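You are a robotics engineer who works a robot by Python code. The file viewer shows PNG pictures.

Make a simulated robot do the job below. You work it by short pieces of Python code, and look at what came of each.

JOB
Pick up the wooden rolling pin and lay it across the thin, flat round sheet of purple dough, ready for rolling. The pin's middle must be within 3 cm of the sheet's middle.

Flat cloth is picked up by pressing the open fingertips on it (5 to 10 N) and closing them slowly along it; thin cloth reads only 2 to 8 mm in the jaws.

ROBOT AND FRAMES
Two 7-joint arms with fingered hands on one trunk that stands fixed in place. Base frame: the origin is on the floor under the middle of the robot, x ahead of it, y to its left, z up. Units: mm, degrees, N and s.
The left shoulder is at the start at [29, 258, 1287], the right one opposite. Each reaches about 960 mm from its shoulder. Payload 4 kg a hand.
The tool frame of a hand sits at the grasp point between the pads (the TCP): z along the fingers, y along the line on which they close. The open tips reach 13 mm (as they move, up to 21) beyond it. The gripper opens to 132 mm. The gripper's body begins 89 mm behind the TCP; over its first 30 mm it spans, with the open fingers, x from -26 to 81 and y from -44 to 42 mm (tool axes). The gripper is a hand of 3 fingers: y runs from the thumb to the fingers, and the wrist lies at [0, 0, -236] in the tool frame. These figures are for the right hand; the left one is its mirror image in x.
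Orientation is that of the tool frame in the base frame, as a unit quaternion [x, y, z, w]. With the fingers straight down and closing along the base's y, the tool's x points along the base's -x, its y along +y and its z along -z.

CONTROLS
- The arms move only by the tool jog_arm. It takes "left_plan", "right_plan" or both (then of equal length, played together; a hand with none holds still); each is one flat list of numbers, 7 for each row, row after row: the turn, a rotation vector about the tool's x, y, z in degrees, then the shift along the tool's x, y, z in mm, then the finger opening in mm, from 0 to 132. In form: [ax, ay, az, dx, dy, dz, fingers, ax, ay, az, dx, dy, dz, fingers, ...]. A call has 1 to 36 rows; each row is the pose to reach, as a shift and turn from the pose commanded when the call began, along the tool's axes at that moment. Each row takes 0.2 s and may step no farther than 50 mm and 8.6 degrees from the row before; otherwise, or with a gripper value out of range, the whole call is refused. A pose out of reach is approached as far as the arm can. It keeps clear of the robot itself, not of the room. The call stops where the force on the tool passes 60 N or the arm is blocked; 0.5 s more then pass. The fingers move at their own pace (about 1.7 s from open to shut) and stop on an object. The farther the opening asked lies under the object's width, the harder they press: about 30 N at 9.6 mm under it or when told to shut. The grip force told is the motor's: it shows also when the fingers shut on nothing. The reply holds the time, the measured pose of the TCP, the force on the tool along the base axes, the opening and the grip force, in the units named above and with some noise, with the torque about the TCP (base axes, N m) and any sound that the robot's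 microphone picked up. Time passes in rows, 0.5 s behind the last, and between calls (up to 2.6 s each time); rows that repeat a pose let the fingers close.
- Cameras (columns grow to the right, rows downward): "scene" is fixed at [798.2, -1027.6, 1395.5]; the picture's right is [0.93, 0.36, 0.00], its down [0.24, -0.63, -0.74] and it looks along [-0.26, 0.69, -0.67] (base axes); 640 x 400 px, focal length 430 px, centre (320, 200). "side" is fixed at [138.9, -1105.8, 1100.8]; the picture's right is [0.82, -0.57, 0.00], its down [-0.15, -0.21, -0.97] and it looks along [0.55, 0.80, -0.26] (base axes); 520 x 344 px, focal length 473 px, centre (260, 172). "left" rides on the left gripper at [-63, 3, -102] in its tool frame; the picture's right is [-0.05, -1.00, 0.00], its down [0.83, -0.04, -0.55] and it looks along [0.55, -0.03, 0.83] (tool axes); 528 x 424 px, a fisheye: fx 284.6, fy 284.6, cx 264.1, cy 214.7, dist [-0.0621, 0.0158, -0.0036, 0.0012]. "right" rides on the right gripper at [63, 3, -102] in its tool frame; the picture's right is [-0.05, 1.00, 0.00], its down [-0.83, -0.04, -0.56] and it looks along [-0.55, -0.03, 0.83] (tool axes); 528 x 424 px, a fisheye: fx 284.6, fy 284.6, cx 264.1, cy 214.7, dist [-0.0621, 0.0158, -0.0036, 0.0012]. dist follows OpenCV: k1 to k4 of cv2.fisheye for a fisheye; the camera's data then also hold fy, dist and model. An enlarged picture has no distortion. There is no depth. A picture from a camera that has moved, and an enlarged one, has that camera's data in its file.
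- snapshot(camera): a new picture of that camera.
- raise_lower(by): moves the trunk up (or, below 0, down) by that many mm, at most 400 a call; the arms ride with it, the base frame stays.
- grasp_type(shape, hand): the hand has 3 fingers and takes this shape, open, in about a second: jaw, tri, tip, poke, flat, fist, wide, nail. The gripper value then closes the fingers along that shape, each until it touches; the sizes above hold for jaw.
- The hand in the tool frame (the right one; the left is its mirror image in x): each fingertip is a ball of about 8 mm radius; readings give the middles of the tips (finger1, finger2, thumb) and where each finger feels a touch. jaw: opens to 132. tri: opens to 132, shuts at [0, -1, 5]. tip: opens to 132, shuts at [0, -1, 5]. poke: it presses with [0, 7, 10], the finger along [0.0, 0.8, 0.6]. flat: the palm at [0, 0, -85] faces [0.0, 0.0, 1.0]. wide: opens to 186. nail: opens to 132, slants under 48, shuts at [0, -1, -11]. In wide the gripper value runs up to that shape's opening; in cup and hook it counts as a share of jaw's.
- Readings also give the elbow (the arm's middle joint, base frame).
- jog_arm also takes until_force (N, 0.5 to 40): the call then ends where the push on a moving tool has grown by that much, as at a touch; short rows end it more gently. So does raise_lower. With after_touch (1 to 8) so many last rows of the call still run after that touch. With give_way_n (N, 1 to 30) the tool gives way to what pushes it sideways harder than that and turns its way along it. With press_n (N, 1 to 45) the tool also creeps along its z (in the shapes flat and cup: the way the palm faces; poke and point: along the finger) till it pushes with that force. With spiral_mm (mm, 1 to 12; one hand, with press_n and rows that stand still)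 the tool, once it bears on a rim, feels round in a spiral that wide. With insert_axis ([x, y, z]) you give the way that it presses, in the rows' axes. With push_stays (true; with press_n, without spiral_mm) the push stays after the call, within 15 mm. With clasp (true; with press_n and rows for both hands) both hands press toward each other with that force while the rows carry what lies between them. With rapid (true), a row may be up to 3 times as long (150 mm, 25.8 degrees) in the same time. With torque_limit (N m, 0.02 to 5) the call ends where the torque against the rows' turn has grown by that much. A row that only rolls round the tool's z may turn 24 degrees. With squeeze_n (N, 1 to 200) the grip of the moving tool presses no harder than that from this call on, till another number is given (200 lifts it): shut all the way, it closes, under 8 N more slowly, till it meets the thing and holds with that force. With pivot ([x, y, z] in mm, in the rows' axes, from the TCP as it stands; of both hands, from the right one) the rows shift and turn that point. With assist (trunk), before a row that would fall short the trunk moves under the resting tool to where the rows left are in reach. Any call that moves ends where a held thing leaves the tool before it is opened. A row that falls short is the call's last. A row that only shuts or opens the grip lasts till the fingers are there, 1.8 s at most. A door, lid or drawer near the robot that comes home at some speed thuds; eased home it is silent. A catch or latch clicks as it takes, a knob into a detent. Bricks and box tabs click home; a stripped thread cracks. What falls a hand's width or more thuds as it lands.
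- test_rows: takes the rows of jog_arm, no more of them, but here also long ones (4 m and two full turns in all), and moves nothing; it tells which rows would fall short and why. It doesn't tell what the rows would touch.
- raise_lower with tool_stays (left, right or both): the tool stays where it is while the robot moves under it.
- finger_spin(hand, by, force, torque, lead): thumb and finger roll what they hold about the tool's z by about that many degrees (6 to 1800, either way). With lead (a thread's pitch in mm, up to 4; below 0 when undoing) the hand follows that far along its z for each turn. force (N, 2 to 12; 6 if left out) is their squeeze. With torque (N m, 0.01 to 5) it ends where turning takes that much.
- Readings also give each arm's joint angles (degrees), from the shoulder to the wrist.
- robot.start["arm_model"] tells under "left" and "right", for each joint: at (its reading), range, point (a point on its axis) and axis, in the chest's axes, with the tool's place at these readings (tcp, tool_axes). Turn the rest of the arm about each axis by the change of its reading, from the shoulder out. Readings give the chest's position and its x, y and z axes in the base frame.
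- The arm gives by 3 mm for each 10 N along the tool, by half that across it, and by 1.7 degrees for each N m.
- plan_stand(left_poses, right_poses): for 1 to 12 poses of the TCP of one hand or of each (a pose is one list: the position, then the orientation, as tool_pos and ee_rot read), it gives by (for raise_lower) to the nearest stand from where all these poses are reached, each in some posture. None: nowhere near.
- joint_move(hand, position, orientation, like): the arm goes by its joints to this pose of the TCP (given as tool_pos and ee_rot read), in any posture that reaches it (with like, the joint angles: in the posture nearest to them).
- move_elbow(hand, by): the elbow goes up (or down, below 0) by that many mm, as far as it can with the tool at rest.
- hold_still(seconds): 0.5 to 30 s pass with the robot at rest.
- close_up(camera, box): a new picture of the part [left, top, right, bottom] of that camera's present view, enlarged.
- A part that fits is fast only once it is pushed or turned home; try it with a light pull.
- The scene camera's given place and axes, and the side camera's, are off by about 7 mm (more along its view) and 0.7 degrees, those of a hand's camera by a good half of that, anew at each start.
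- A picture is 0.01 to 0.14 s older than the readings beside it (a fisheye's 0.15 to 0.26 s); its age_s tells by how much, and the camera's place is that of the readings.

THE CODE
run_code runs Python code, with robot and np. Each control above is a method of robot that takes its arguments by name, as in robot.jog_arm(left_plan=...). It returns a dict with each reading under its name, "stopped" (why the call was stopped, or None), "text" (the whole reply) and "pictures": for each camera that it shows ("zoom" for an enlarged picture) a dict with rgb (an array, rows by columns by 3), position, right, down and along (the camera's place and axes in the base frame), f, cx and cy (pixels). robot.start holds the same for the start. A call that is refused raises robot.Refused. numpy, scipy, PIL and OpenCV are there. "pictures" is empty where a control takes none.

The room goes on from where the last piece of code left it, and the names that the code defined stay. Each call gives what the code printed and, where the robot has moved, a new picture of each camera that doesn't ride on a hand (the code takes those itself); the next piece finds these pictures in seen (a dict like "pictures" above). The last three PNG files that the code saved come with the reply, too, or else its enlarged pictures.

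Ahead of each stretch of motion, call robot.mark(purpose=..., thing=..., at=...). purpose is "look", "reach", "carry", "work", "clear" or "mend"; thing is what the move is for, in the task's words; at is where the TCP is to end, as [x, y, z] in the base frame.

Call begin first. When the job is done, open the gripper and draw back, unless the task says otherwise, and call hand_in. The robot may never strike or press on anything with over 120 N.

Request:
begin()

```text
The code runs in /workdir/runs/start0.
time_s: 0.0
left_tool_pos: [413.4, -21.0, 950.4]
left_ee_rot: [0.0, 1.0, 0.001, -0.001]
left_ft_force: [1.0, -0.1, 0.3]
left_ft_torque: [0.04, 0.02, 0.0]
left_finger_gap: 131.8
left_gripper_force: 0.0
left_shape: jaw
left_fingertips: [[-12.3, 74.1, 4.5], [12.5, 74.1, 5.2], [-0.3, -75.4, 4.4]]
left_joint angles: [72.1, 20.3, -80.1, 96.1, -109.6, 94.0, -16.7]
left_elbow: [337.2, 349.4, 1173.5]
right_tool_pos: [418.6, -503.3, 954.6]
right_ee_rot: [-0.001, 1.0, 0.0, 0.0]
right_ft_force: [0.4, 0.3, 0.1]
right_ft_torque: [0.01, -0.03, 0.0]
right_finger_gap: 131.9
right_gripper_force: 0.1
right_shape: jaw
right_fingertips: [[11.5, 73.8, 5.1], [-12.6, 73.8, 4.7], [-0.4, -75.0, 4.0]]
right_joint angles: [20.6, 88.4, -29.3, 99.0, -93.5, 78.3, 99.9]
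right_elbow: [62.0, -597.8, 1270.4]
trunk travel left (down, up): [-314.0, 147.0]
chest position: [-7.3, -1.8, 1286.8]
chest axes: [[0.9982, 0.0003, -0.06], [-0.0002, 1.0, 0.002], [0.06, -0.002, 0.9982]]
at 0 s; pictures: scene, side
```

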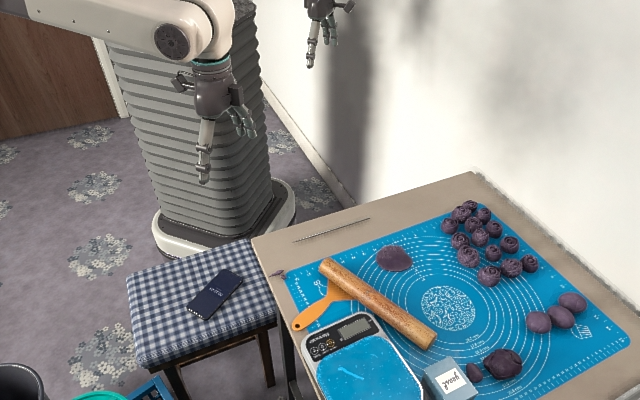

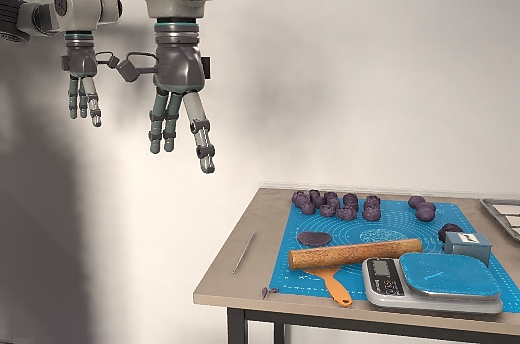

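```python
import numpy as np
from PIL import Image
print(robot.start.keys())
for c,p in robot.start['pictures'].items():
    print(c, {k:v for k,v in p.items() if k!='rgb'})
a=robot.close_up(camera='scene',box=[280,220,480,380])
b=robot.close_up(camera='side',box=[270,210,450,320])
za=a['pictures']['zoom']; zb=b['pictures']['zoom']
for z in (za,zb): print(z['rgb'].shape,{k:v for k,v in z.items() if k!='rgb'})
Image.fromarray(za['rgb']).save('za.png');Image.fromarray(zb['rgb']).save('zb.png')
print(robot.start['arm_model'])
```

```text
dict_keys(['stopped', 'text', 'time_s', 'left_tool_pos', 'left_ee_rot', 'left_ft_force', 'left_ft_torque', 'left_finger_gap', 'left_gripper_force', 'left_shape', 'left_fingertips', 'left_joint angles', 'left_elbow', 'right_tool_pos', 'right_ee_rot', 'right_ft_force', 'right_ft_torque', 'right_finger_gap', 'right_gripper_force', 'right_shape', 'right_fingertips', 'right_joint angles', 'right_elbow', 'trunk travel left (down, up)', 'chest position', 'chest axes', 'pictures', 'arm_model'])
scene {'position': array([  798.2, -1027.6,  1395.5]), 'right': array([0.9339, 0.3575, 0.    ]), 'down': array([ 0.2412, -0.6302, -0.738 ]), 'along': array([-0.2639,  0.6893, -0.6748]), 'f': 430.1, 'cx': 320.0, 'cy': 200.0, 'age_s': 0.02}
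right {'position': array([ 355.9, -499.2, 1057.4]), 'right': array([0.0512, 0.9987, 0.0011]), 'down': array([ 0.8314, -0.0432,  0.554 ]), 'along': array([ 0.5533, -0.0274, -0.8326]), 'f': 284.6, 'cx': 264.1, 'cy': 214.7, 'fy': 284.6, 'dist': array([-0.0621,  0.0158, -0.0036,  0.0012]), 'model': 'fisheye', 'age_s': 0.247}
left {'position': array([ 475.9,  -18.4, 1052.1]), 'right': array([ 5.200e-02, -9.986e-01, -7.000e-04]), 'down': array([-0.8299, -0.0436,  0.5562]), 'along': array([-0.5554, -0.0283, -0.8311]), 'f': 284.6, 'cx': 264.1, 'cy': 214.7, 'fy': 284.6, 'dist': array([-0.0621,  0.0158, -0.0036,  0.0012]), 'model': 'fisheye', 'age_s': 0.217}
side {'position': array([  138.9, -1105.8,  1100.8]), 'right': array([ 0.8239, -0.5667,  0.    ]), 'down': array([-0.1468, -0.2134, -0.9659]), 'along': array([ 0.5474,  0.7958, -0.259 ]), 'f': 472.6, 'cx': 260.0, 'cy': 172.0, 'age_s': 0.024}
(400, 640, 3) {'position': array([  798.2, -1027.6,  1395.5]), 'right': array([0.9339, 0.3575, 0.    ]), 'down': array([ 0.2412, -0.6302, -0.738 ]), 'along': array([-0.2639,  0.6893, -0.6748]), 'f': 1075.2, 'cx': 170.0, 'cy': -50.0, 'age_s': 0.02}
(344, 520, 3) {'position': array([  138.9, -1105.8,  1100.8]), 'right': array([ 0.8239, -0.5667,  0.    ]), 'down': array([-0.1468, -0.2134, -0.9659]), 'along': array([ 0.5474,  0.7958, -0.259 ]), 'f': 1365.2, 'cx': -28.9, 'cy': -96.7, 'age_s': 0.024}
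{'left': {'at': [72.06, 20.33, -80.13, 96.07, -109.63, 94.02, -16.68], 'range': [[-66.0, 170.0], [-23.0, 147.0], [-147.0, 147.0], [2.0, 144.0], [-164.0, 164.0], [-115.0, 115.0], [-172.0, 172.0]], 'point': [[36.4, 187.2, 0.4], [36.4, 260.7, 0.2], [127.3, 296.1, -29.0], [351.6, 349.4, -95.3], [414.4, 243.4, -93.3], [423.4, -17.2, -74.2], [426.8, -17.4, -129.1]], 'axis': [[-0.0001, -1.0, 0.002], [0.3053, 0.0018, 0.9523], [-0.893, -0.3468, 0.2869], [-0.2441, -0.1625, -0.956], [-0.2816, 0.9552, -0.0905], [0.956, 0.2874, 0.0584], [-0.0618, 0.0029, 0.9981]], 'slides': [False, False, False, False, False, False, False], 'tcp': [438.0, -17.9, -310.1], 'tool_axes': [[-0.9981, -0.0003, -0.0618], [-0.0001, 1.0, -0.0029], [0.0618, -0.0029, -0.9981]]}, 'right': {'at': [20.55, 88.43, -29.27, 98.97, -93.45, 78.32, 99.91], 'range': [[-66.0, 170.0], [-23.0, 147.0], [-147.0, 147.0], [2.0, 144.0], [-164.0, 164.0], [-115.0, 115.0], [-172.0, 172.0]], 'point': [[36.3, -182.1, 1.1], [36.3, -255.6, 1.2], [37.3, -357.5, -1.2], [70.7, -594.8, -11.5], [192.1, -605.7, -30.0], [427.8, -498.8, -67.1], [431.2, -499.0, -122.0]], 'axis': [[-0.0001, -1.0, 0.002], [-0.9354, -0.0006, -0.3537], [0.0096, -0.9997, -0.0236], [0.1489, -0.0219, 0.9886], [0.9752, 0.1687, -0.1431], [-0.1723, 0.985, -0.0131], [0.0616, -0.0025, -0.9981]], 'slides': [False, False, False, False, False, False, False], 'tcp': [442.4, -499.4, -303.0], 'tool_axes': [[-0.9981, -0.0007, -0.0616], [-0.0005, 1.0, -0.0025], [0.0616, -0.0025, -0.9981]]}}
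at 0 s; pictures: za.png, zb.png
```

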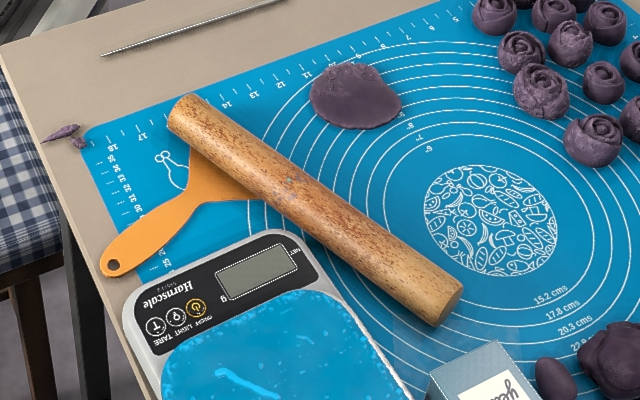

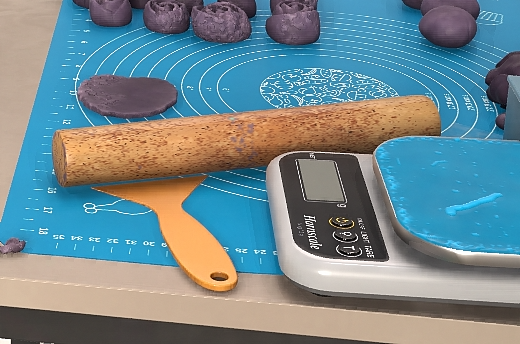

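```python
def save(p,name,scale=1):
    im=Image.fromarray(p['rgb'])
    if scale!=1: im=im.resize((int(im.width*scale),int(im.height*scale)),Image.LANCZOS)
    im.save(name)
P={}
P['scene']=robot.snapshot(camera='scene')['pictures']['scene']
P['side']=robot.snapshot(camera='side')['pictures']['side']
P['r0']=robot.snapshot(camera='right')['pictures']['right']
P['l0']=robot.snapshot(camera='left')['pictures']['left']
save(P['r0'],'r0.png',2);save(P['scene'],'sc.png',2);save(P['side'],'si.png',2)
```

```text
at 0 s; pictures: r0.png, sc.png, si.png
```

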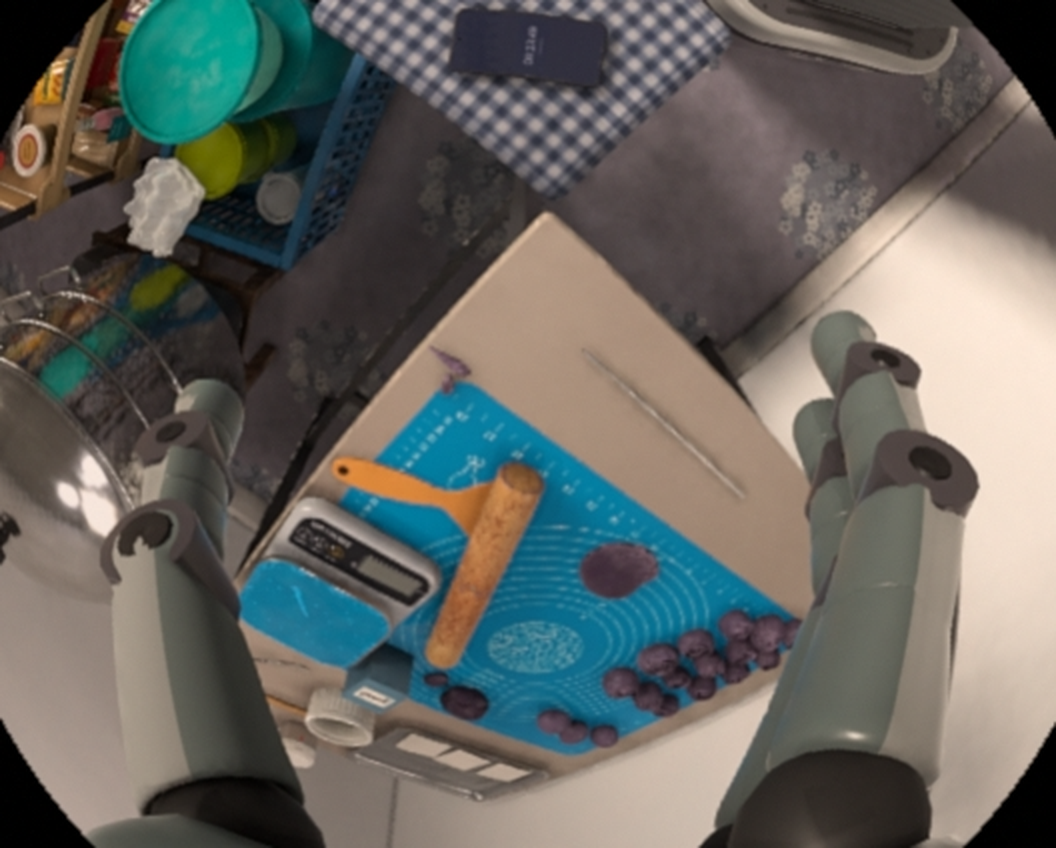

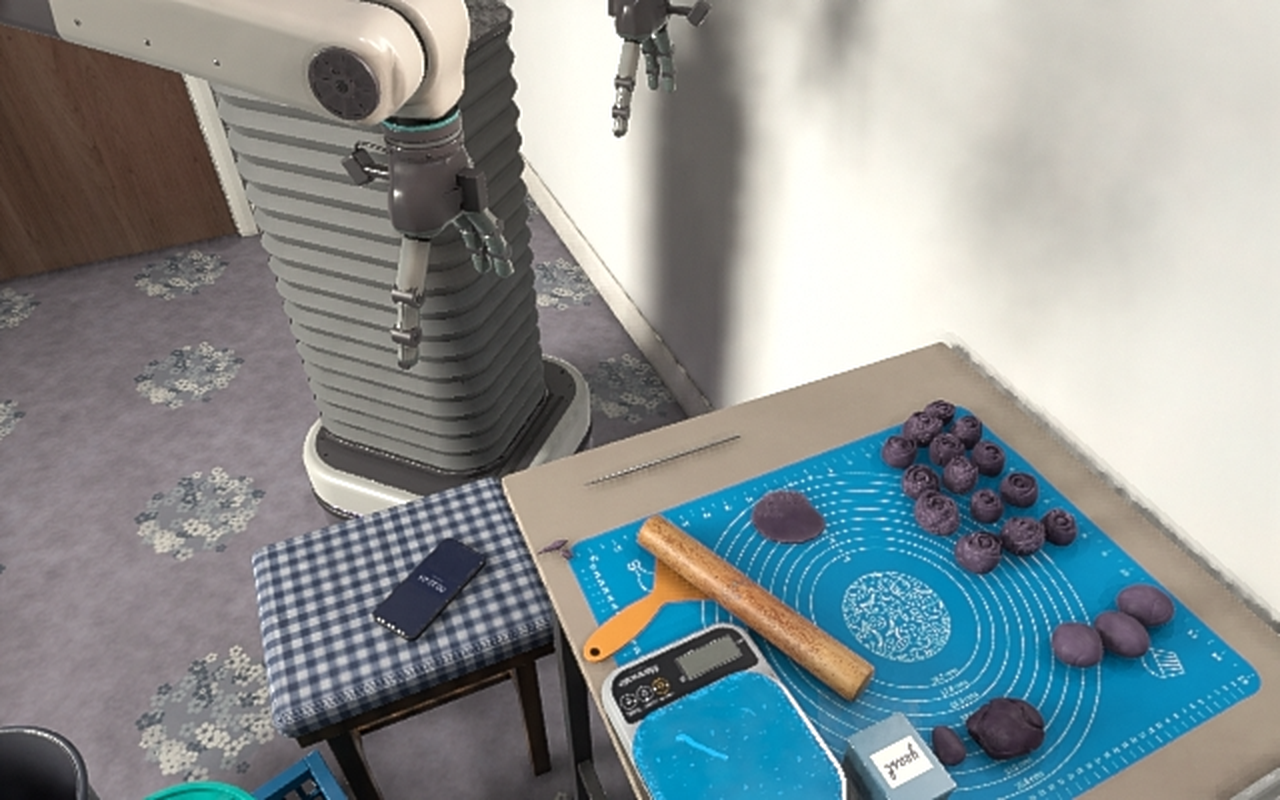

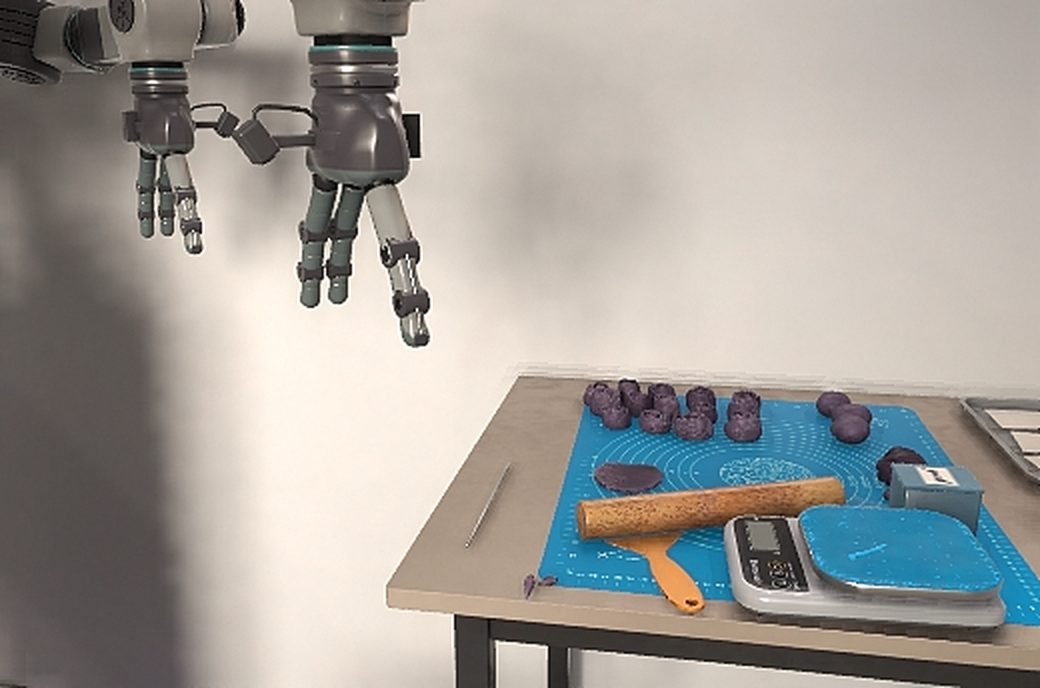

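```python
import cv2
def ray(p,u,v):
    if p.get('model')=='fisheye':
        K=np.array([[p['f'],0,p['cx']],[0,p['fy'],p['cy']],[0,0,1.]])
        xy=cv2.fisheye.undistortPoints(np.array([[[u,v]]],float),K,np.array(p['dist'],float)).ravel()
    else: xy=np.array([(u-p['cx'])/p['f'],(v-p['cy'])/p['f']])
    d=xy[0]*np.array(p['right'])+xy[1]*np.array(p['down'])+np.array(p['along'])
    return np.array(p['position'],float),d/np.linalg.norm(d)
def proj(p,X):
    X=np.atleast_2d(np.array(X,float))-p['position']
    c=np.stack([X@p['right'],X@p['down'],X@p['along']],1)
    if p.get('model')=='fisheye':
        K=np.array([[p['f'],0,p['cx']],[0,p['fy'],p['cy']],[0,0,1.]])
        return cv2.fisheye.projectPoints(c[None],np.zeros(3),np.zeros(3),K,np.array(p['dist'],float))[0][0]
    return np.stack([p['cx']+p['f']*c[:,0]/c[:,2],p['cy']+p['f']*c[:,1]/c[:,2]],1)
def tri(obs):
    A=np.zeros((3,3));b=np.zeros(3);R=[]
    for p,u,v in obs:
        o,d=ray(p,u,v);M=np.eye(3)-np.outer(d,d);A+=M;b+=M@o;R.append((o,M))
    X=np.linalg.solve(A,b)
    return X,[round(float(np.linalg.norm(M@(X-o))),1) for o,M in R]
def onz(p,u,v,z):
    o,d=ray(p,u,v);return o+d*(z-o[2])/d[2]
np.set_printoptions(precision=1,suppress=True)
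P['za']=robot.close_up(camera='scene',box=[280,230,460,360])['pictures']['zoom']
P['zb']=robot.close_up(camera='side',box=[275,215,435,320])['pictures']['zoom']
P['zr']=robot.close_up(camera='right',box=[160,200,350,350])['pictures']['zoom']
save(P['za'],'za.png',2);save(P['zb'],'zb.png',2);save(P['zr'],'zr.png',2)
for k in ('za','zb','zr'): print(P[k]['rgb'].shape,{a:b for a,b in P[k].items() if a!='rgb'})
```

```text
(400, 640, 3) {'position': array([  798.2, -1027.6,  1395.5]), 'right': array([0.9, 0.4, 0. ]), 'down': array([ 0.2, -0.6, -0.7]), 'along': array([-0.3,  0.7, -0.7]), 'f': 1323.3, 'cx': 166.2, 'cy': -92.3, 'age_s': 0.02}
(344, 520, 3) {'position': array([  138.9, -1105.8,  1100.8]), 'right': array([ 0.8, -0.6,  0. ]), 'down': array([-0.1, -0.2, -1. ]), 'along': array([ 0.5,  0.8, -0.3]), 'f': 1535.8, 'cx': -48.8, 'cy': -138.4, 'age_s': 0.024}
(528, 528, 3) {'position': array([ 355.9, -499.2, 1057.4]), 'right': array([0.1, 1. , 0. ]), 'down': array([ 0.8, -0. ,  0.6]), 'along': array([ 0.6, -0. , -0.8]), 'f': 680.9, 'cx': 291.8, 'cy': 92.7, 'age_s': 0.247}
at 0 s; pictures: za.png, zb.png, zr.png
```

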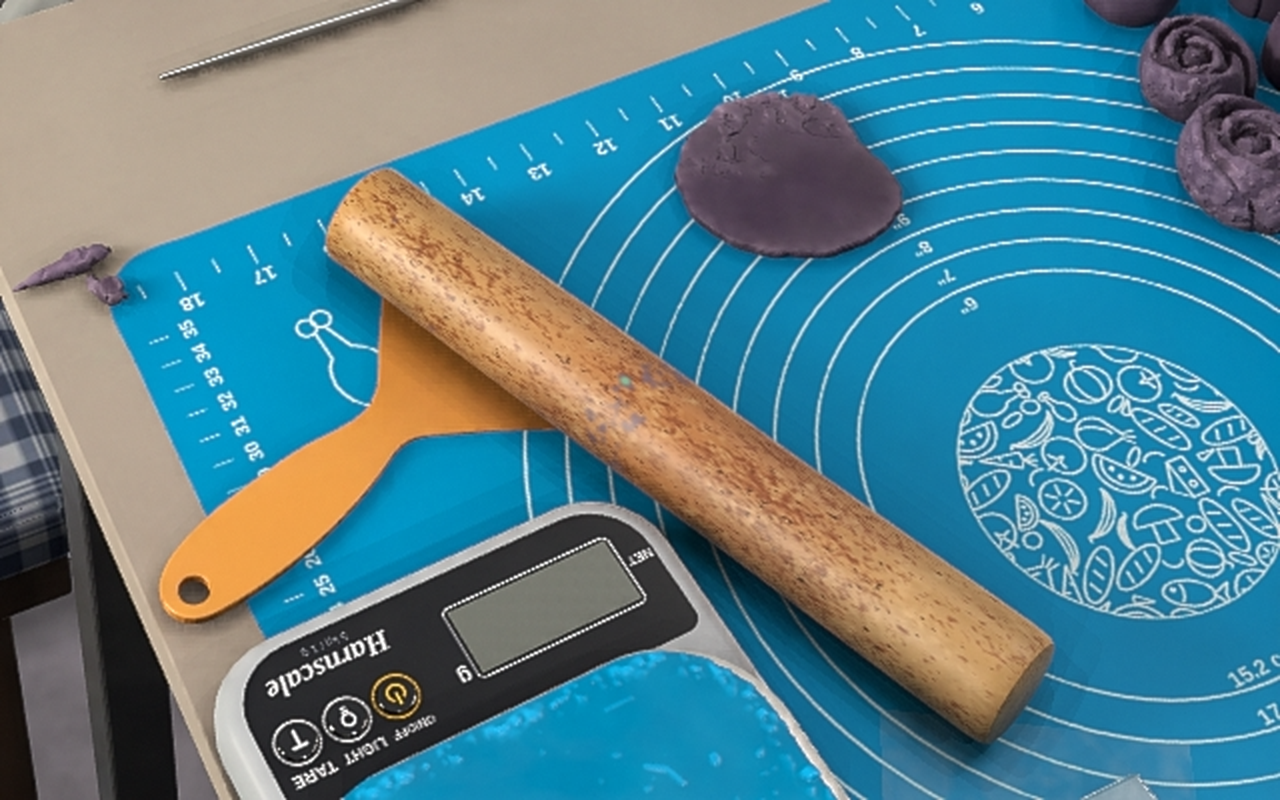

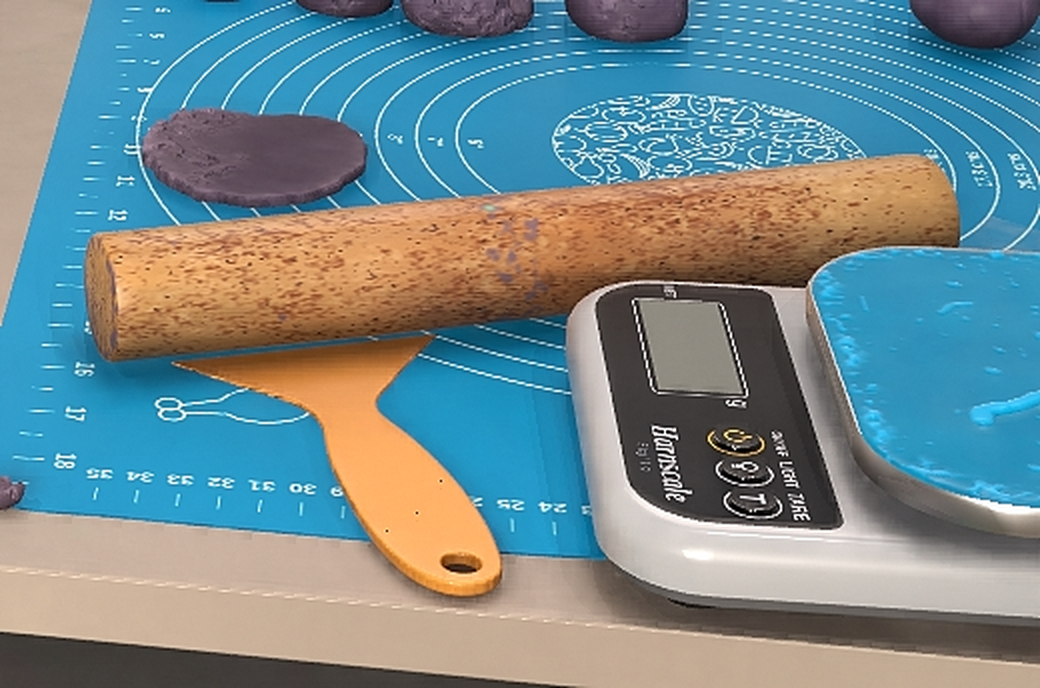

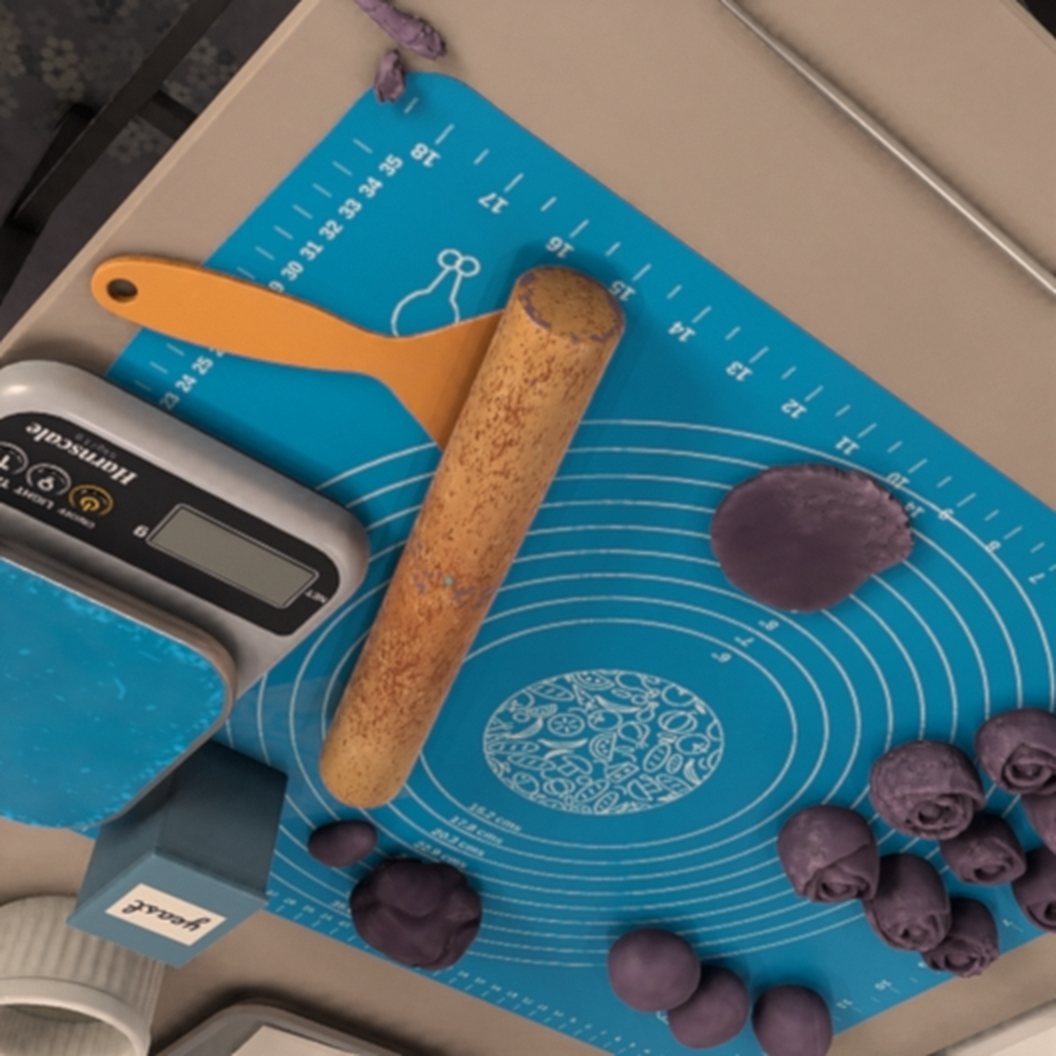

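```python
def T(**kw):
    return tri([(P[k],(u+.5)/2-.5,(v+.5)/2-.5) for k,(u,v) in kw.items()])
F=dict(hole=dict(za=(194,590),zb=(460,563),zr=(122,290)),
 dot=dict(za=(626,381),zb=(490,208),zr=(448,581)),
 n18=dict(za=(192,302),zb=(65,461),zr=(425,154)),
 n17=dict(za=(263,277),zb=(76,414),zr=(494,202)),
 sci=dict(za=(313,323),zb=(170,409),zr=(458,264)),
 sheet=dict(za=(788,177),zb=(254,157),zr=(810,537)),
 power=dict(za=(396,696),zb=(736,440),zr=(90,501)),
 n11=dict(za=(670,124),zb=(125,181),zr=(848,445)),
 n12=dict(za=(605,146),zb=(118,215),zr=(793,408)),
 n6=dict(za=(968,305),zb=(477,144),zr=(720,657)),
 lcd=dict(za=(604,537),zb=(635,299),zr=(319,574)),
 lcd2=dict(za=(443,611),zb=(655,395),zr=(184,505)),
 )
for n,f in F.items():
    print(n,*T(**f),'| a+b',*T(za=f['za'],zb=f['zb']),'| a+r',*T(za=f['za'],zr=f['zr']),'| b+r',*T(zb=f['zb'],zr=f['zr']))
print('near end',T(zb=(101,297),zr=(571,303)))
```

```text
hole [ 611.4 -655.1  722.6] [5.4, 5.8, 1.6] | a+b [ 612.4 -654.3  722.4] [5.5, 5.5] | a+r [ 613.6 -657.8  717.8] [0.2, 0.2] | b+r [ 606.4 -653.5  727.9] [0.5, 0.5]
dot [ 711.9 -562.5  753.5] [5.8, 5.5, 0.6] | a+b [ 711.7 -562.6  753.2] [5.6, 5.6] | a+r [ 714.7 -564.5  750.1] [2.2, 2.2] | b+r [ 706.8 -561.3  758.4] [0.2, 0.2]
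n18 [ 569.5 -557.1  717.3] [5.7, 5.7, 1.2] | a+b [ 570.  -558.   718.4] [5.6, 5.6] | a+r [ 571.3 -558.4  711.1] [0.9, 0.9] | b+r [ 565.5 -556.   722.9] [0.8, 0.8]
n17 [ 587.2 -538.9  717.1] [6.2, 5.8, 1.1] | a+b [ 587.1 -540.6  718.6] [5.9, 5.9] | a+r [ 589.1 -540.   710.9] [1.9, 1.9] | b+r [ 583.5 -537.5  722.6] [0.6, 0.6]
sci [ 608.9 -551.4  718.1] [5.7, 5.6, 0.5] | a+b [ 608.9 -552.1  718.8] [5.6, 5.6] | a+r [ 611.1 -552.9  712.9] [1.5, 1.5] | b+r [ 604.7 -550.3  723.5] [0.2, 0.2]
sheet [ 735.1 -438.5  718.9] [7.0, 5.4, 1.9] | a+b [ 734.2 -440.6  719.5] [6.1, 6.1] | a+r [ 737.7 -439.2  714.6] [3.9, 3.9] | b+r [ 730.8 -437.8  724.2] [0.1, 0.1]
power [ 680.7 -676.5  743.4] [5.3, 5.8, 1.1] | a+b [ 681.4 -675.4  742.7] [5.4, 5.4] | a+r [ 683.3 -679.5  739.8] [0.2, 0.2] | b+r [ 675.  -674.6  748.2] [0.1, 0.1]
n11 [ 692.2 -427.6  717. ] [7.6, 5.6, 2.4] | a+b [ 691.  -430.8  718.3] [6.4, 6.4] | a+r [ 694.6 -427.8  711.8] [4.4, 4.4] | b+r [ 688.6 -426.4  722.3] [0.1, 0.1]
n12 [ 674.4 -446.4  717.3] [6.7, 5.4, 1.6] | a+b [ 673.6 -448.8  718.5] [5.9, 5.9] | a+r [ 676.6 -446.8  712.3] [3.4, 3.4] | b+r [ 670.5 -445.6  722.6] [0.2, 0.2]
n6 [ 800.8 -470.   718.9] [6.6, 5.5, 1.5] | a+b [ 800.  -471.1  719. ] [6.0, 6.0] | a+r [ 803.6 -471.2  715.3] [3.4, 3.4] | b+r [ 795.4 -469.4  724.2] [0.3, 0.3]
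lcd [ 719.6 -608.4  742.6] [5.4, 5.4, 0.2] | a+b [ 719.6 -608.4  742.5] [5.4, 5.4] | a+r [ 722.2 -610.6  739.1] [1.7, 1.7] | b+r [ 714.6 -606.8  747.2] [0.0, 0.0]
lcd2 [ 684.5 -647.2  742.1] [4.9, 5.2, 0.4] | a+b [ 684.7 -646.6  741.5] [5.0, 5.0] | a+r [ 687.  -649.7  738.9] [1.0, 1.0] | b+r [ 679.8 -645.5  746.4] [0.2, 0.2]
near end (array([ 608.6, -515.8,  740.3]), [0.4, 0.4])
at 0 s; pictures: none, as the robot has not moved
```

```python
from scipy.spatial.transform import Rotation as Rot
S=robot.start
def tips(r,h):
    R=Rot.from_quat(r[h+'_ee_rot']);return np.array(r[h+'_tool_pos'])+R.apply(np.array(r[h+'_fingertips']))
print(tips(S,'right'),tips(S,'left'))
P['ha']=robot.close_up(camera='scene',box=[170,100,290,190])['pictures']['zoom']
P['hb']=robot.close_up(camera='side',box=[55,80,225,185])['pictures']['zoom']
P['hc']=robot.close_up(camera='scene',box=[270,10,390,85])['pictures']['zoom']
from PIL import ImageDraw
def overlay(p,pts,name,scale=2,r=3,lines=()):
    im=Image.fromarray(p['rgb']);im=im.resize((im.width*scale,im.height*scale),Image.LANCZOS);d=ImageDraw.Draw(im)
    if len(pts):
      for u,v in proj(p,pts):
        u=(u+.5)*scale-.5;v=(v+.5)*scale-.5
        d.ellipse([u-r,v-r,u+r,v+r],outline=(255,0,0))
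    for L in lines:
        q=(proj(p,L)+.5)*scale-.5
        d.line([tuple(x) for x in q],fill=(255,255,0),width=1)
    im.save(name)
allt=np.vstack([tips(S,'right'),tips(S,'left')])
for k in ('ha','hb','hc'):
    overlay(P[k],allt,k+'.png'); print(k,(proj(P[k],allt)+.5)*2-.5, P[k]['f'])
```

```text
[[ 407.  -429.5  949.5]
 [ 431.1 -429.5  949.9]
 [ 419.1 -578.3  950.6]] [[425.7  53.1 946. ]
 [400.9  53.1 945.4]
 [413.7 -96.4 945.8]]
ha [[ 730.8  223.8]
 [ 831.4  244.3]
 [ 399.3  640.3]
 [1568.8 -575.1]
 [1491.2 -584.4]
 [1344.9 -380.7]] 1911.4
hb [[606.3 436.3]
 [695.6 423.5]
 [933.4 545.3]
 [168.7 224.7]
 [102.1 231.5]
 [249.3 277.5]] 1445.5
hc [[-317.7 1228.5]
 [-197.1 1253.1]
 [-715.6 1728.3]
 [ 687.8  269.8]
 [ 594.8  258.6]
 [ 419.1  503.1]] 2293.7
at 0 s; pictures: ha.png, hb.png, hc.png
```

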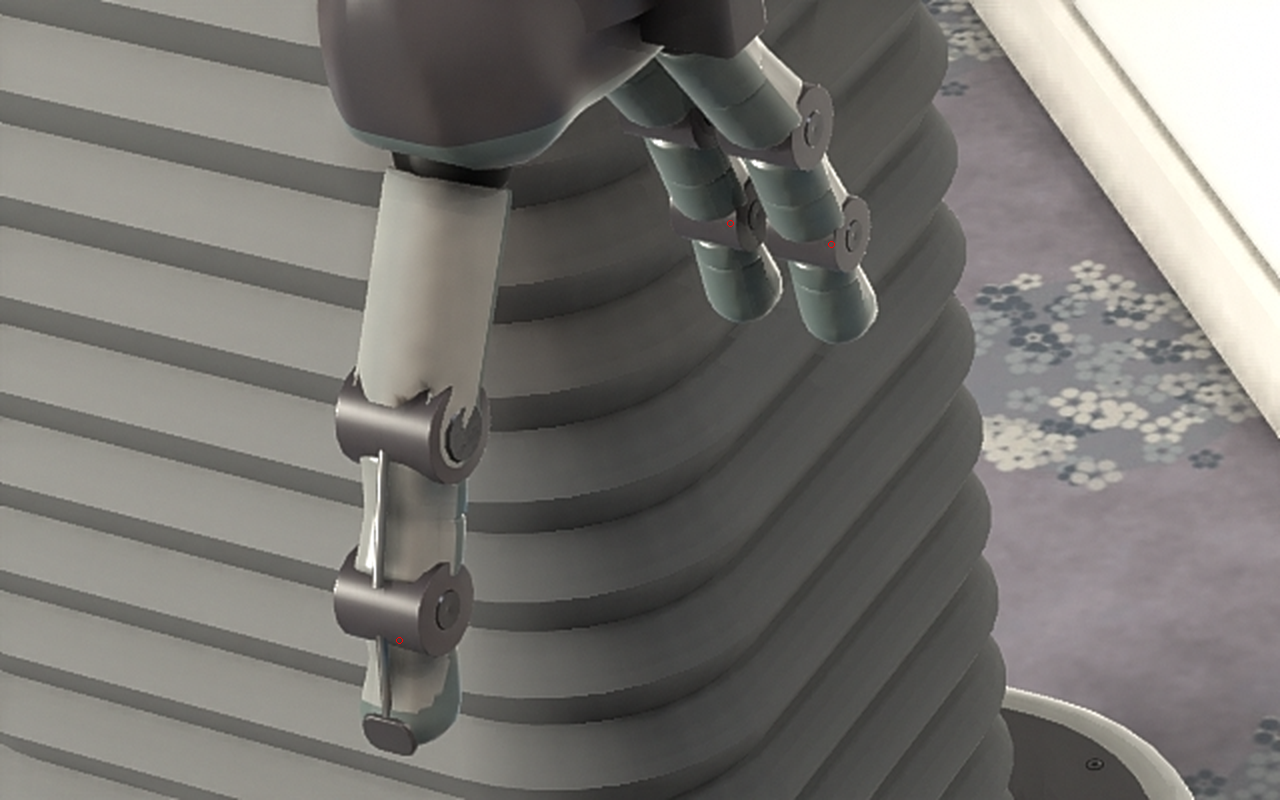

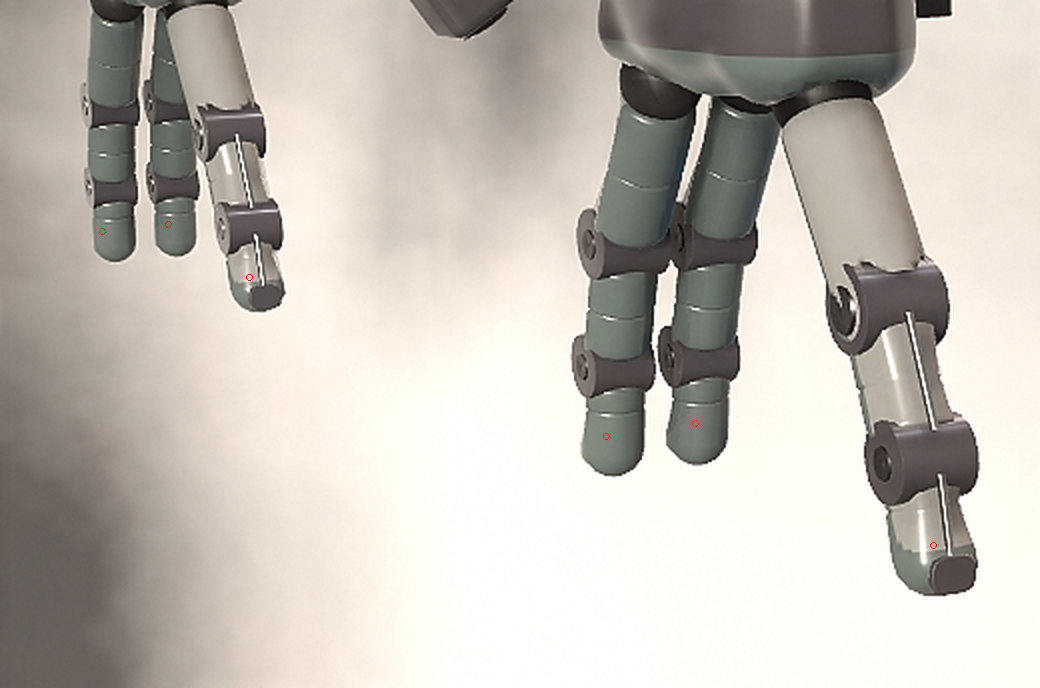

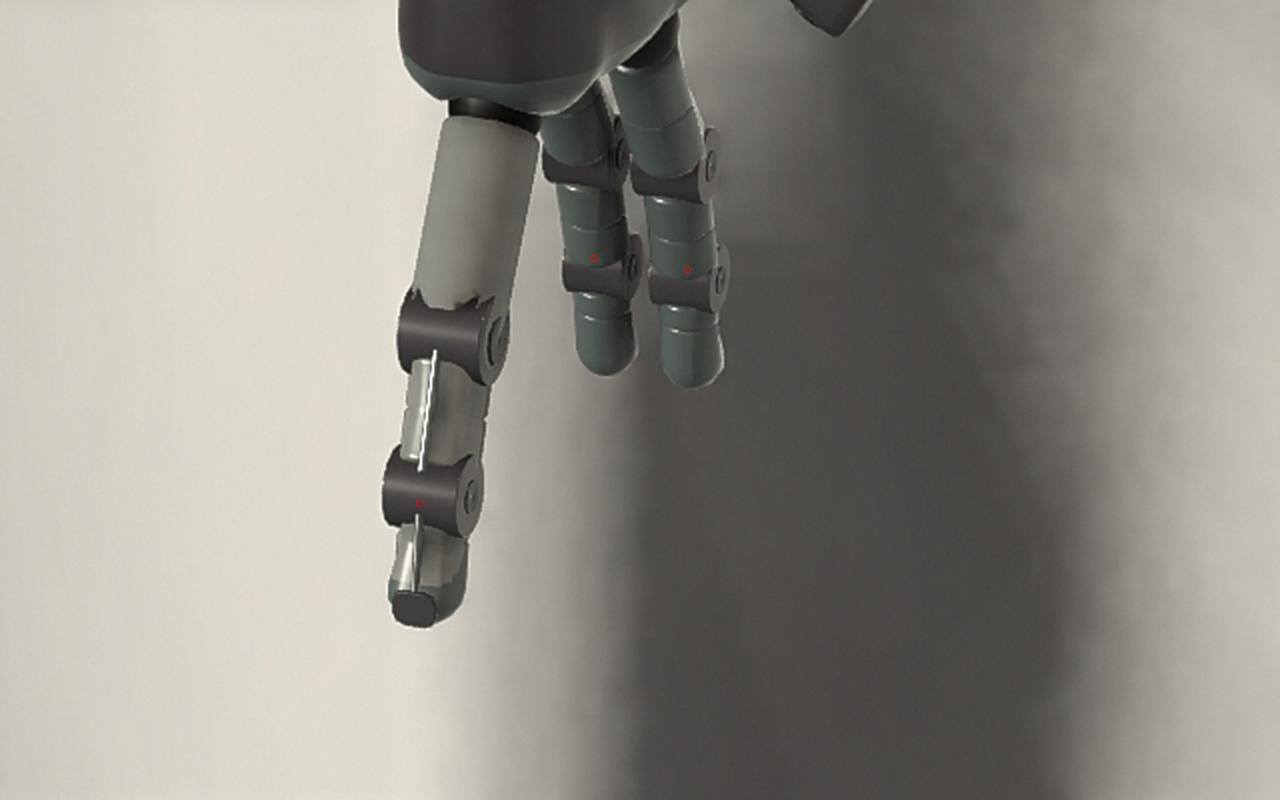

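```python
from scipy.optimize import least_squares
print((proj(P['r0'],tips(S,'right'))+.5)*2-.5)
camof={'za':'scene','ha':'scene','hc':'scene','scene':'scene','zb':'side','hb':'side','side':'side','zr':'right','r0':'right'}
def corr(p,c):
    q=dict(p);B=np.array([p['right'],p['down'],p['along']],float).T
    return q,B
def fix(p,c):
    # c: shift (3) and turn (3, deg) in the camera's own axes
    B=np.array([p['right'],p['down'],p['along']],float).T
    q=dict(p);q['position']=np.array(p['position'])+B@c[:3]
    B2=B@Rot.from_rotvec(np.radians(c[3:])).as_matrix()
    q['right'],q['down'],q['along']=B2.T
    return q
known=[('ha',0,743,284),('ha',1,836,303),('ha',2,413,700),('hb',0,612,446),('hb',1,698,434),('hb',2,930,556),('hb',3,175,235),('hb',4,114,240),('hb',5,257,284),('hc',3,692,358),('hc',4,605,346),('hc',5,427,583)]
names=[n for n in F]
flat=['n18','n17','sci','n11','n12','n6']
X0=np.array([T(**F[n])[0] for n in names])
cams=['scene','side','right']
def res(x):
    C={c:x[6*i:6*i+6] for i,c in enumerate(cams)};X=x[19:].reshape(-1,3);r=[]
    for c,s in zip(cams,(1,1,.55)):
        r+=list(C[c][:3]/(np.array([4,4,7])*s))+list(C[c][3:]/(.45*s))
    for k,i,u,v in known:
        q=fix(P[k],C[camof[k]]);e=(proj(q,allt[i])[0]+.5)*2-.5-(u,v)
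        dist=np.linalg.norm(allt[i]-q['position'])
        r+=list(e/2/q['f']*dist/1.2)
    for n,Xi in zip(names,X):
        for k,(u,v) in F[n].items():
            q=fix(P[k],C[camof[k]]);e=(proj(q,Xi)[0]+.5)*2-.5-(u,v)
            r+=list(e/(2.0 if n!='sheet' else 6))
        if n in flat: r.append((Xi[2]-x[18])/.3)
    return np.array(r)
sol=least_squares(res,np.r_[np.zeros(18),718,X0.ravel()])
np.set_printoptions(precision=2,suppress=True)
C={c:sol.x[6*i:6*i+6] for i,c in enumerate(cams)};print(C,'mat z',sol.x[18],'cost',sol.cost)
cov=np.linalg.inv(sol.jac.T@sol.jac);sd=np.sqrt(np.diag(cov))
for n,Xi,s in zip(names,sol.x[19:].reshape(-1,3),sd[19:].reshape(-1,3)): print(n,Xi,s)
print(sol.fun[:42])
Q={k:fix(P[k],C[camof[k]]) for k in camof}
```

```text
[[836.5 343. ]
 [818.1 429.6]
 [225.6 417.3]]
{'scene': array([-0.03, -0.05, -4.94,  0.85, -0.06, -0.09]), 'side': array([ 2.25, -2.  , -5.71, -0.02, -0.16,  0.13]), 'right': array([ 0.93,  1.19,  3.59, -0.06,  0.17, -0.22])} mat z 722.1841255170543 cost 10.861422316717638
hole [ 610.43 -651.11  725.68] [1.31 1.44 1.57]
dot [ 710.43 -558.62  756.82] [1.56 1.44 1.55]
n18 [ 567.81 -553.74  722.14] [1.12 1.34 1.46]
n17 [ 585.29 -535.57  722.12] [1.16 1.36 1.46]
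sci [ 607.16 -547.76  722.27] [1.23 1.37 1.47]
sheet [ 732.94 -435.12  723.29] [2.23 2.34 2.4 ]
power [ 679.94 -672.38  745.72] [1.53 1.49 1.62]
n11 [ 689.69 -424.67  722.13] [1.47 1.59 1.49]
n12 [ 672.05 -443.34  722.21] [1.41 1.53 1.48]
n6 [ 799.19 -465.95  722.24] [1.93 1.68 1.52]
lcd [ 718.45 -604.41  745.41] [1.63 1.48 1.63]
lcd2 [ 683.55 -643.14  744.63] [1.52 1.47 1.61]
[-0.01 -0.01 -0.71  1.89 -0.13 -0.2   0.56 -0.5  -0.82 -0.05 -0.36  0.29
  0.42  0.54  0.93 -0.26  0.69 -0.9  -0.19  0.26  1.01  0.52 -0.16 -0.37
 -0.27 -0.03  0.29 -0.25  0.72 -0.22  0.68 -0.54 -1.09  0.16 -0.01  0.79
  0.4  -0.58 -0.75 -0.41  0.07  0.53]
at 0 s; pictures: none, as the robot has not moved
```

```python
h=lambda u:(u+.5)/2-.5
edges={'za':[(400,172),(660,357),(1046,633),(330,256),(560,430),(975,739)],
'zb':[(100,232),(500,195),(925,154),(112,361),(540,317)],
'zr':[(510,300),(440,462),(323,758),(622,336),(520,550),(402,790)]}
def pres(x):
    A,B,r=x[:3],x[3:6],x[6];a=(B-A)/np.linalg.norm(B-A);o_=[]
    for k,L in edges.items():
        for u,v in L:
            o,d=ray(Q[k],h(u),h(v));n=np.cross(d,a);n/=np.linalg.norm(n);o_.append(abs((A-o)@n)-r)
    for k,(u,v),X in (('zb',(101,297),A),('zr',(571,303),A),('za',(1020,690),B)):
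        o,d=ray(Q[k],h(u),h(v));o_+=list(np.cross(X-o,d))
    return np.array(o_)
s=least_squares(pres,[608,-515,740,840,-600,740,18]);print(s.x,s.fun)
A,B,rad=s.x[:3],s.x[3:6],s.x[6];M=(A+B)/2;ax=(B-A)/np.linalg.norm(B-A)
print('mid',M,'len',np.linalg.norm(B-A),'yaw',np.degrees(np.arctan2(ax[1],ax[0])))
def ortho(p,z,x0=480,x1=1080,y0=-780,y1=-180,s=1.6):
    # top view: x to the right, y up
    xs=np.arange(int((x1-x0)*s))/s+x0;ys=y1-np.arange(int((y1-y0)*s))/s
    X,Y=np.meshgrid(xs,ys);uv=proj(p,np.stack([X.ravel(),Y.ravel(),np.full(X.size,z)],1)).astype(np.float32).reshape(*X.shape,2)
    im=Image.fromarray(cv2.remap(p['rgb'],uv[...,0],uv[...,1],cv2.INTER_CUBIC));d=ImageDraw.Draw(im)
    for x in range((x0//50+1)*50,x1,50):
        d.line([((x-x0)*s,0),((x-x0)*s,im.height)],fill=(255,255,255) if x%100==0 else (160,160,160));d.text(((x-x0)*s+2,2),str(x),fill=(255,0,0))
    for y in range((y0//50+1)*50,y1,50):
        d.line([(0,(y1-y)*s),(im.width,(y1-y)*s)],fill=(255,255,255) if y%100==0 else (160,160,160));d.text((2,(y1-y)*s+2),str(y),fill=(255,0,0))
    return im
P['zw']=robot.close_up(camera='scene',box=[260,170,628,400])['pictures']['zoom'];Q['zw']=fix(P['zw'],C['scene'])
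ortho(Q['zw'],722).save('o1.png');ortho(Q['zr'],722).save('o2.png');ortho(Q['zw'],745).save('o3.png')
```

```text
[ 610.6  -513.36  739.79  837.62 -605.89  739.13   17.35] [ 0.24  0.06 -0.47 -0.17  0.51  0.5  -0.19 -0.16  0.35 -0.16 -0.35 -0.16
  0.73 -1.05  0.2   0.48 -0.35 -0.09  0.01 -0.1  -0.1   0.2  -0.09  0.1
 -0.03 -0.01]
mid [ 724.11 -559.62  739.46] len 245.15237608948314 yaw -22.176627022379666
at 0 s; pictures: o1.png, o2.png, o3.png
```

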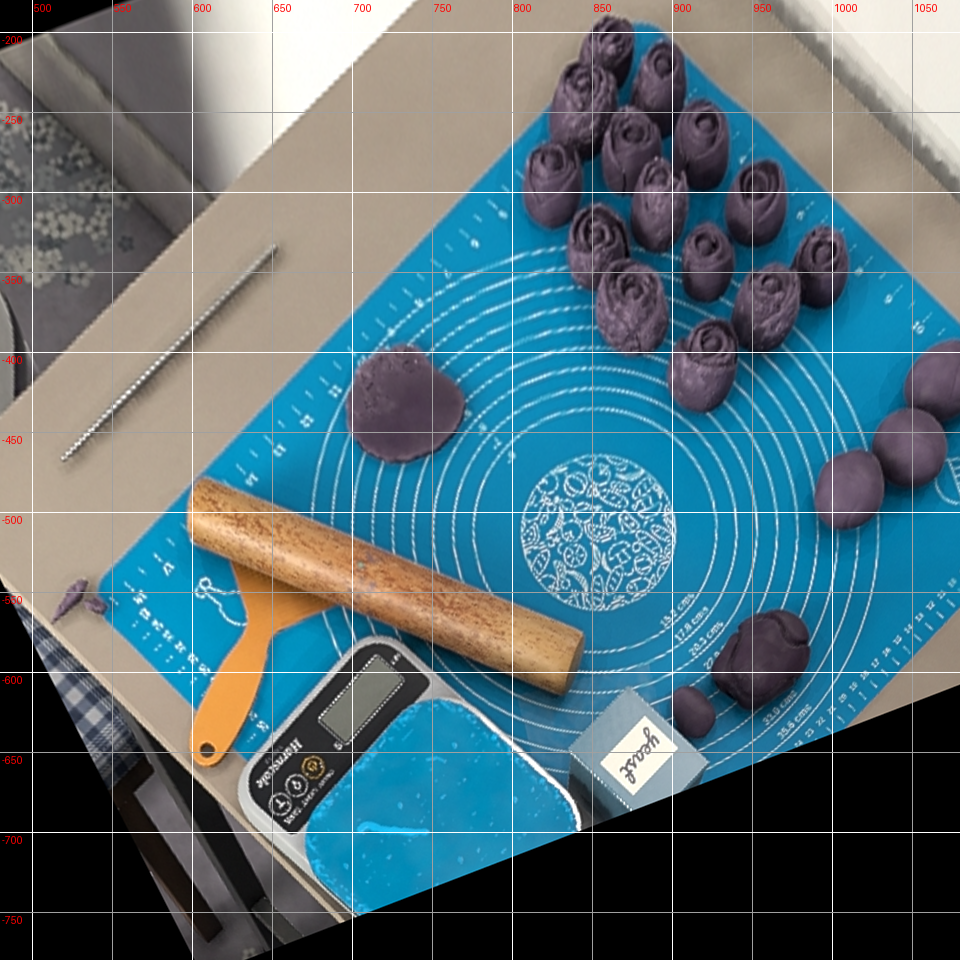

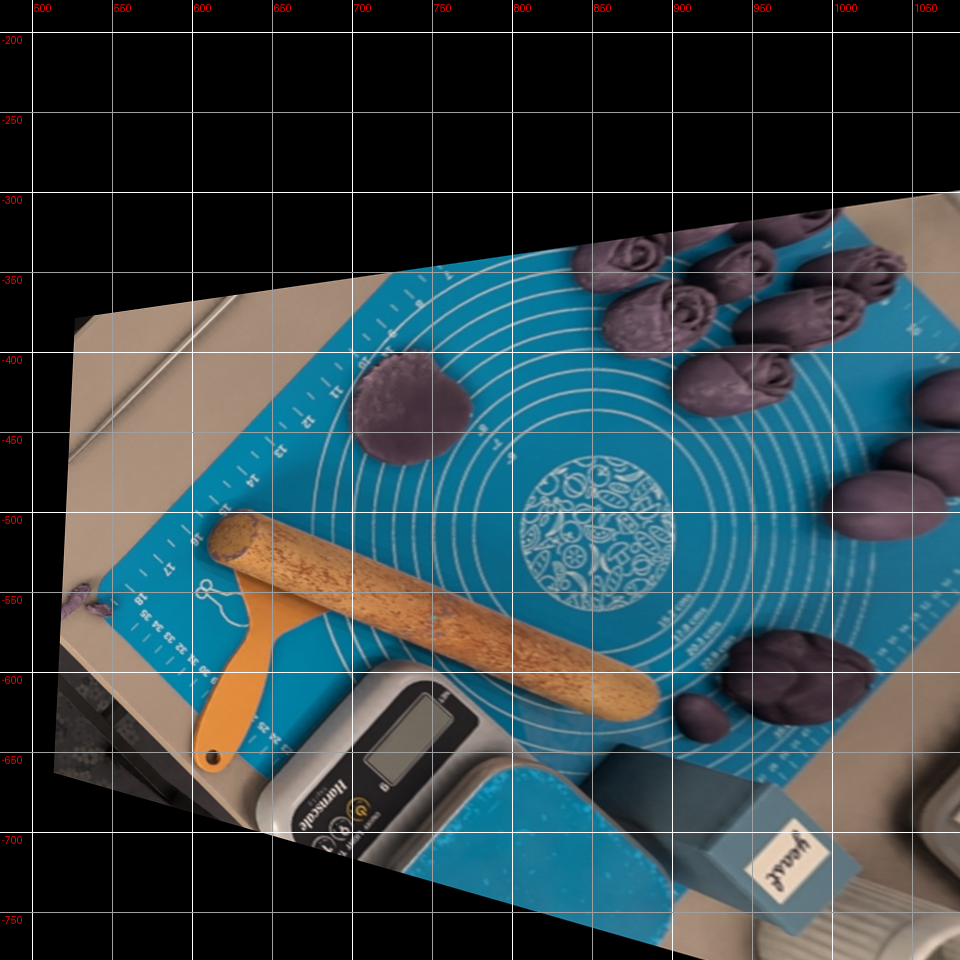

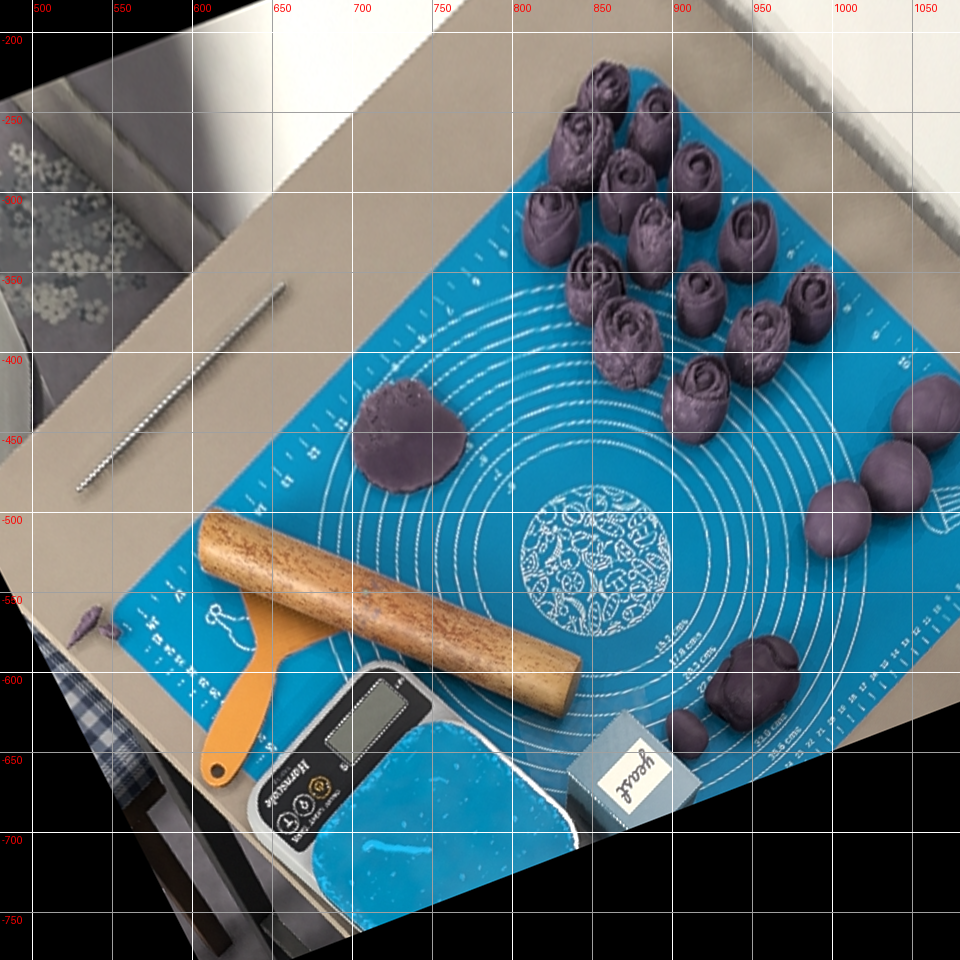

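```python
R0=Rot.from_quat([0,1,0,0])
def ori(yaw,tilt=0):
    return Rot.from_euler('z',yaw,degrees=True)*Rot.from_euler('y',-tilt,degrees=True)*R0
def pose(p,R): return [float(x) for x in p]+[float(x) for x in R.as_quat()]
off=-22
G=M+off*ax
sheet=np.array([732,-434.5,725])
for tilt in (0,10,15,20):
    yp=-8;Pl=sheet+off*np.array([np.cos(np.radians(yp)),np.sin(np.radians(yp)),0])
    poses=[pose([G[0],G[1],745],ori(-22.2,tilt)),pose([G[0],G[1],830],ori(-22.2,tilt)),pose([Pl[0],Pl[1],748],ori(yp,tilt)),pose([Pl[0],Pl[1],830],ori(yp,tilt))]
    r=robot.plan_stand(right_poses=poses);print(tilt,ori(-22.2,tilt).apply([0,0,1]),r['text'])
print('wall',onz(Q['scene'],262,82,0),onz(Q['scene'],355,205,0))
print('table corners',[onz(Q['scene'],u/2,v/2,721) for u,v in ((503,478),(945,343),(1278,632))])
print('stool',[tri([(Q['scene'],a/2,b/2),(Q['r0'],c/2,d/2)]) for a,b,c,d in ((430,590,530,47),)])
P['zs']=robot.close_up(camera='scene',box=[360,235,430,280])['pictures']['zoom'];save(P['zs'],'zs.png',2)
P['zs2']=robot.close_up(camera='side',box=[285,220,345,260])['pictures']['zoom'];save(P['zs2'],'zs2.png',2)
save(P['l0'],'l0.png',2)
```

```text
0 [ 0.  0. -1.] by: -300.0
10 [ 0.16 -0.07 -0.98] by: -300.0
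15 [ 0.24 -0.1  -0.97] by: -300.0
20 [ 0.32 -0.13 -0.94] by: -200.0
wall [-602.88 1469.2     0.  ] [404.83 467.4    0.  ]
table corners [array([ 433.13, -489.13,  721.  ]), array([850.98, -74.25, 721.  ]), array([1181.96, -406.01,  721.  ])]
stool [(array([ 297.56, -493.53,  459.19]), [0.9, 0.9])]
at 0 s; pictures: scene, side, zs.png, zs2.png, l0.png
```

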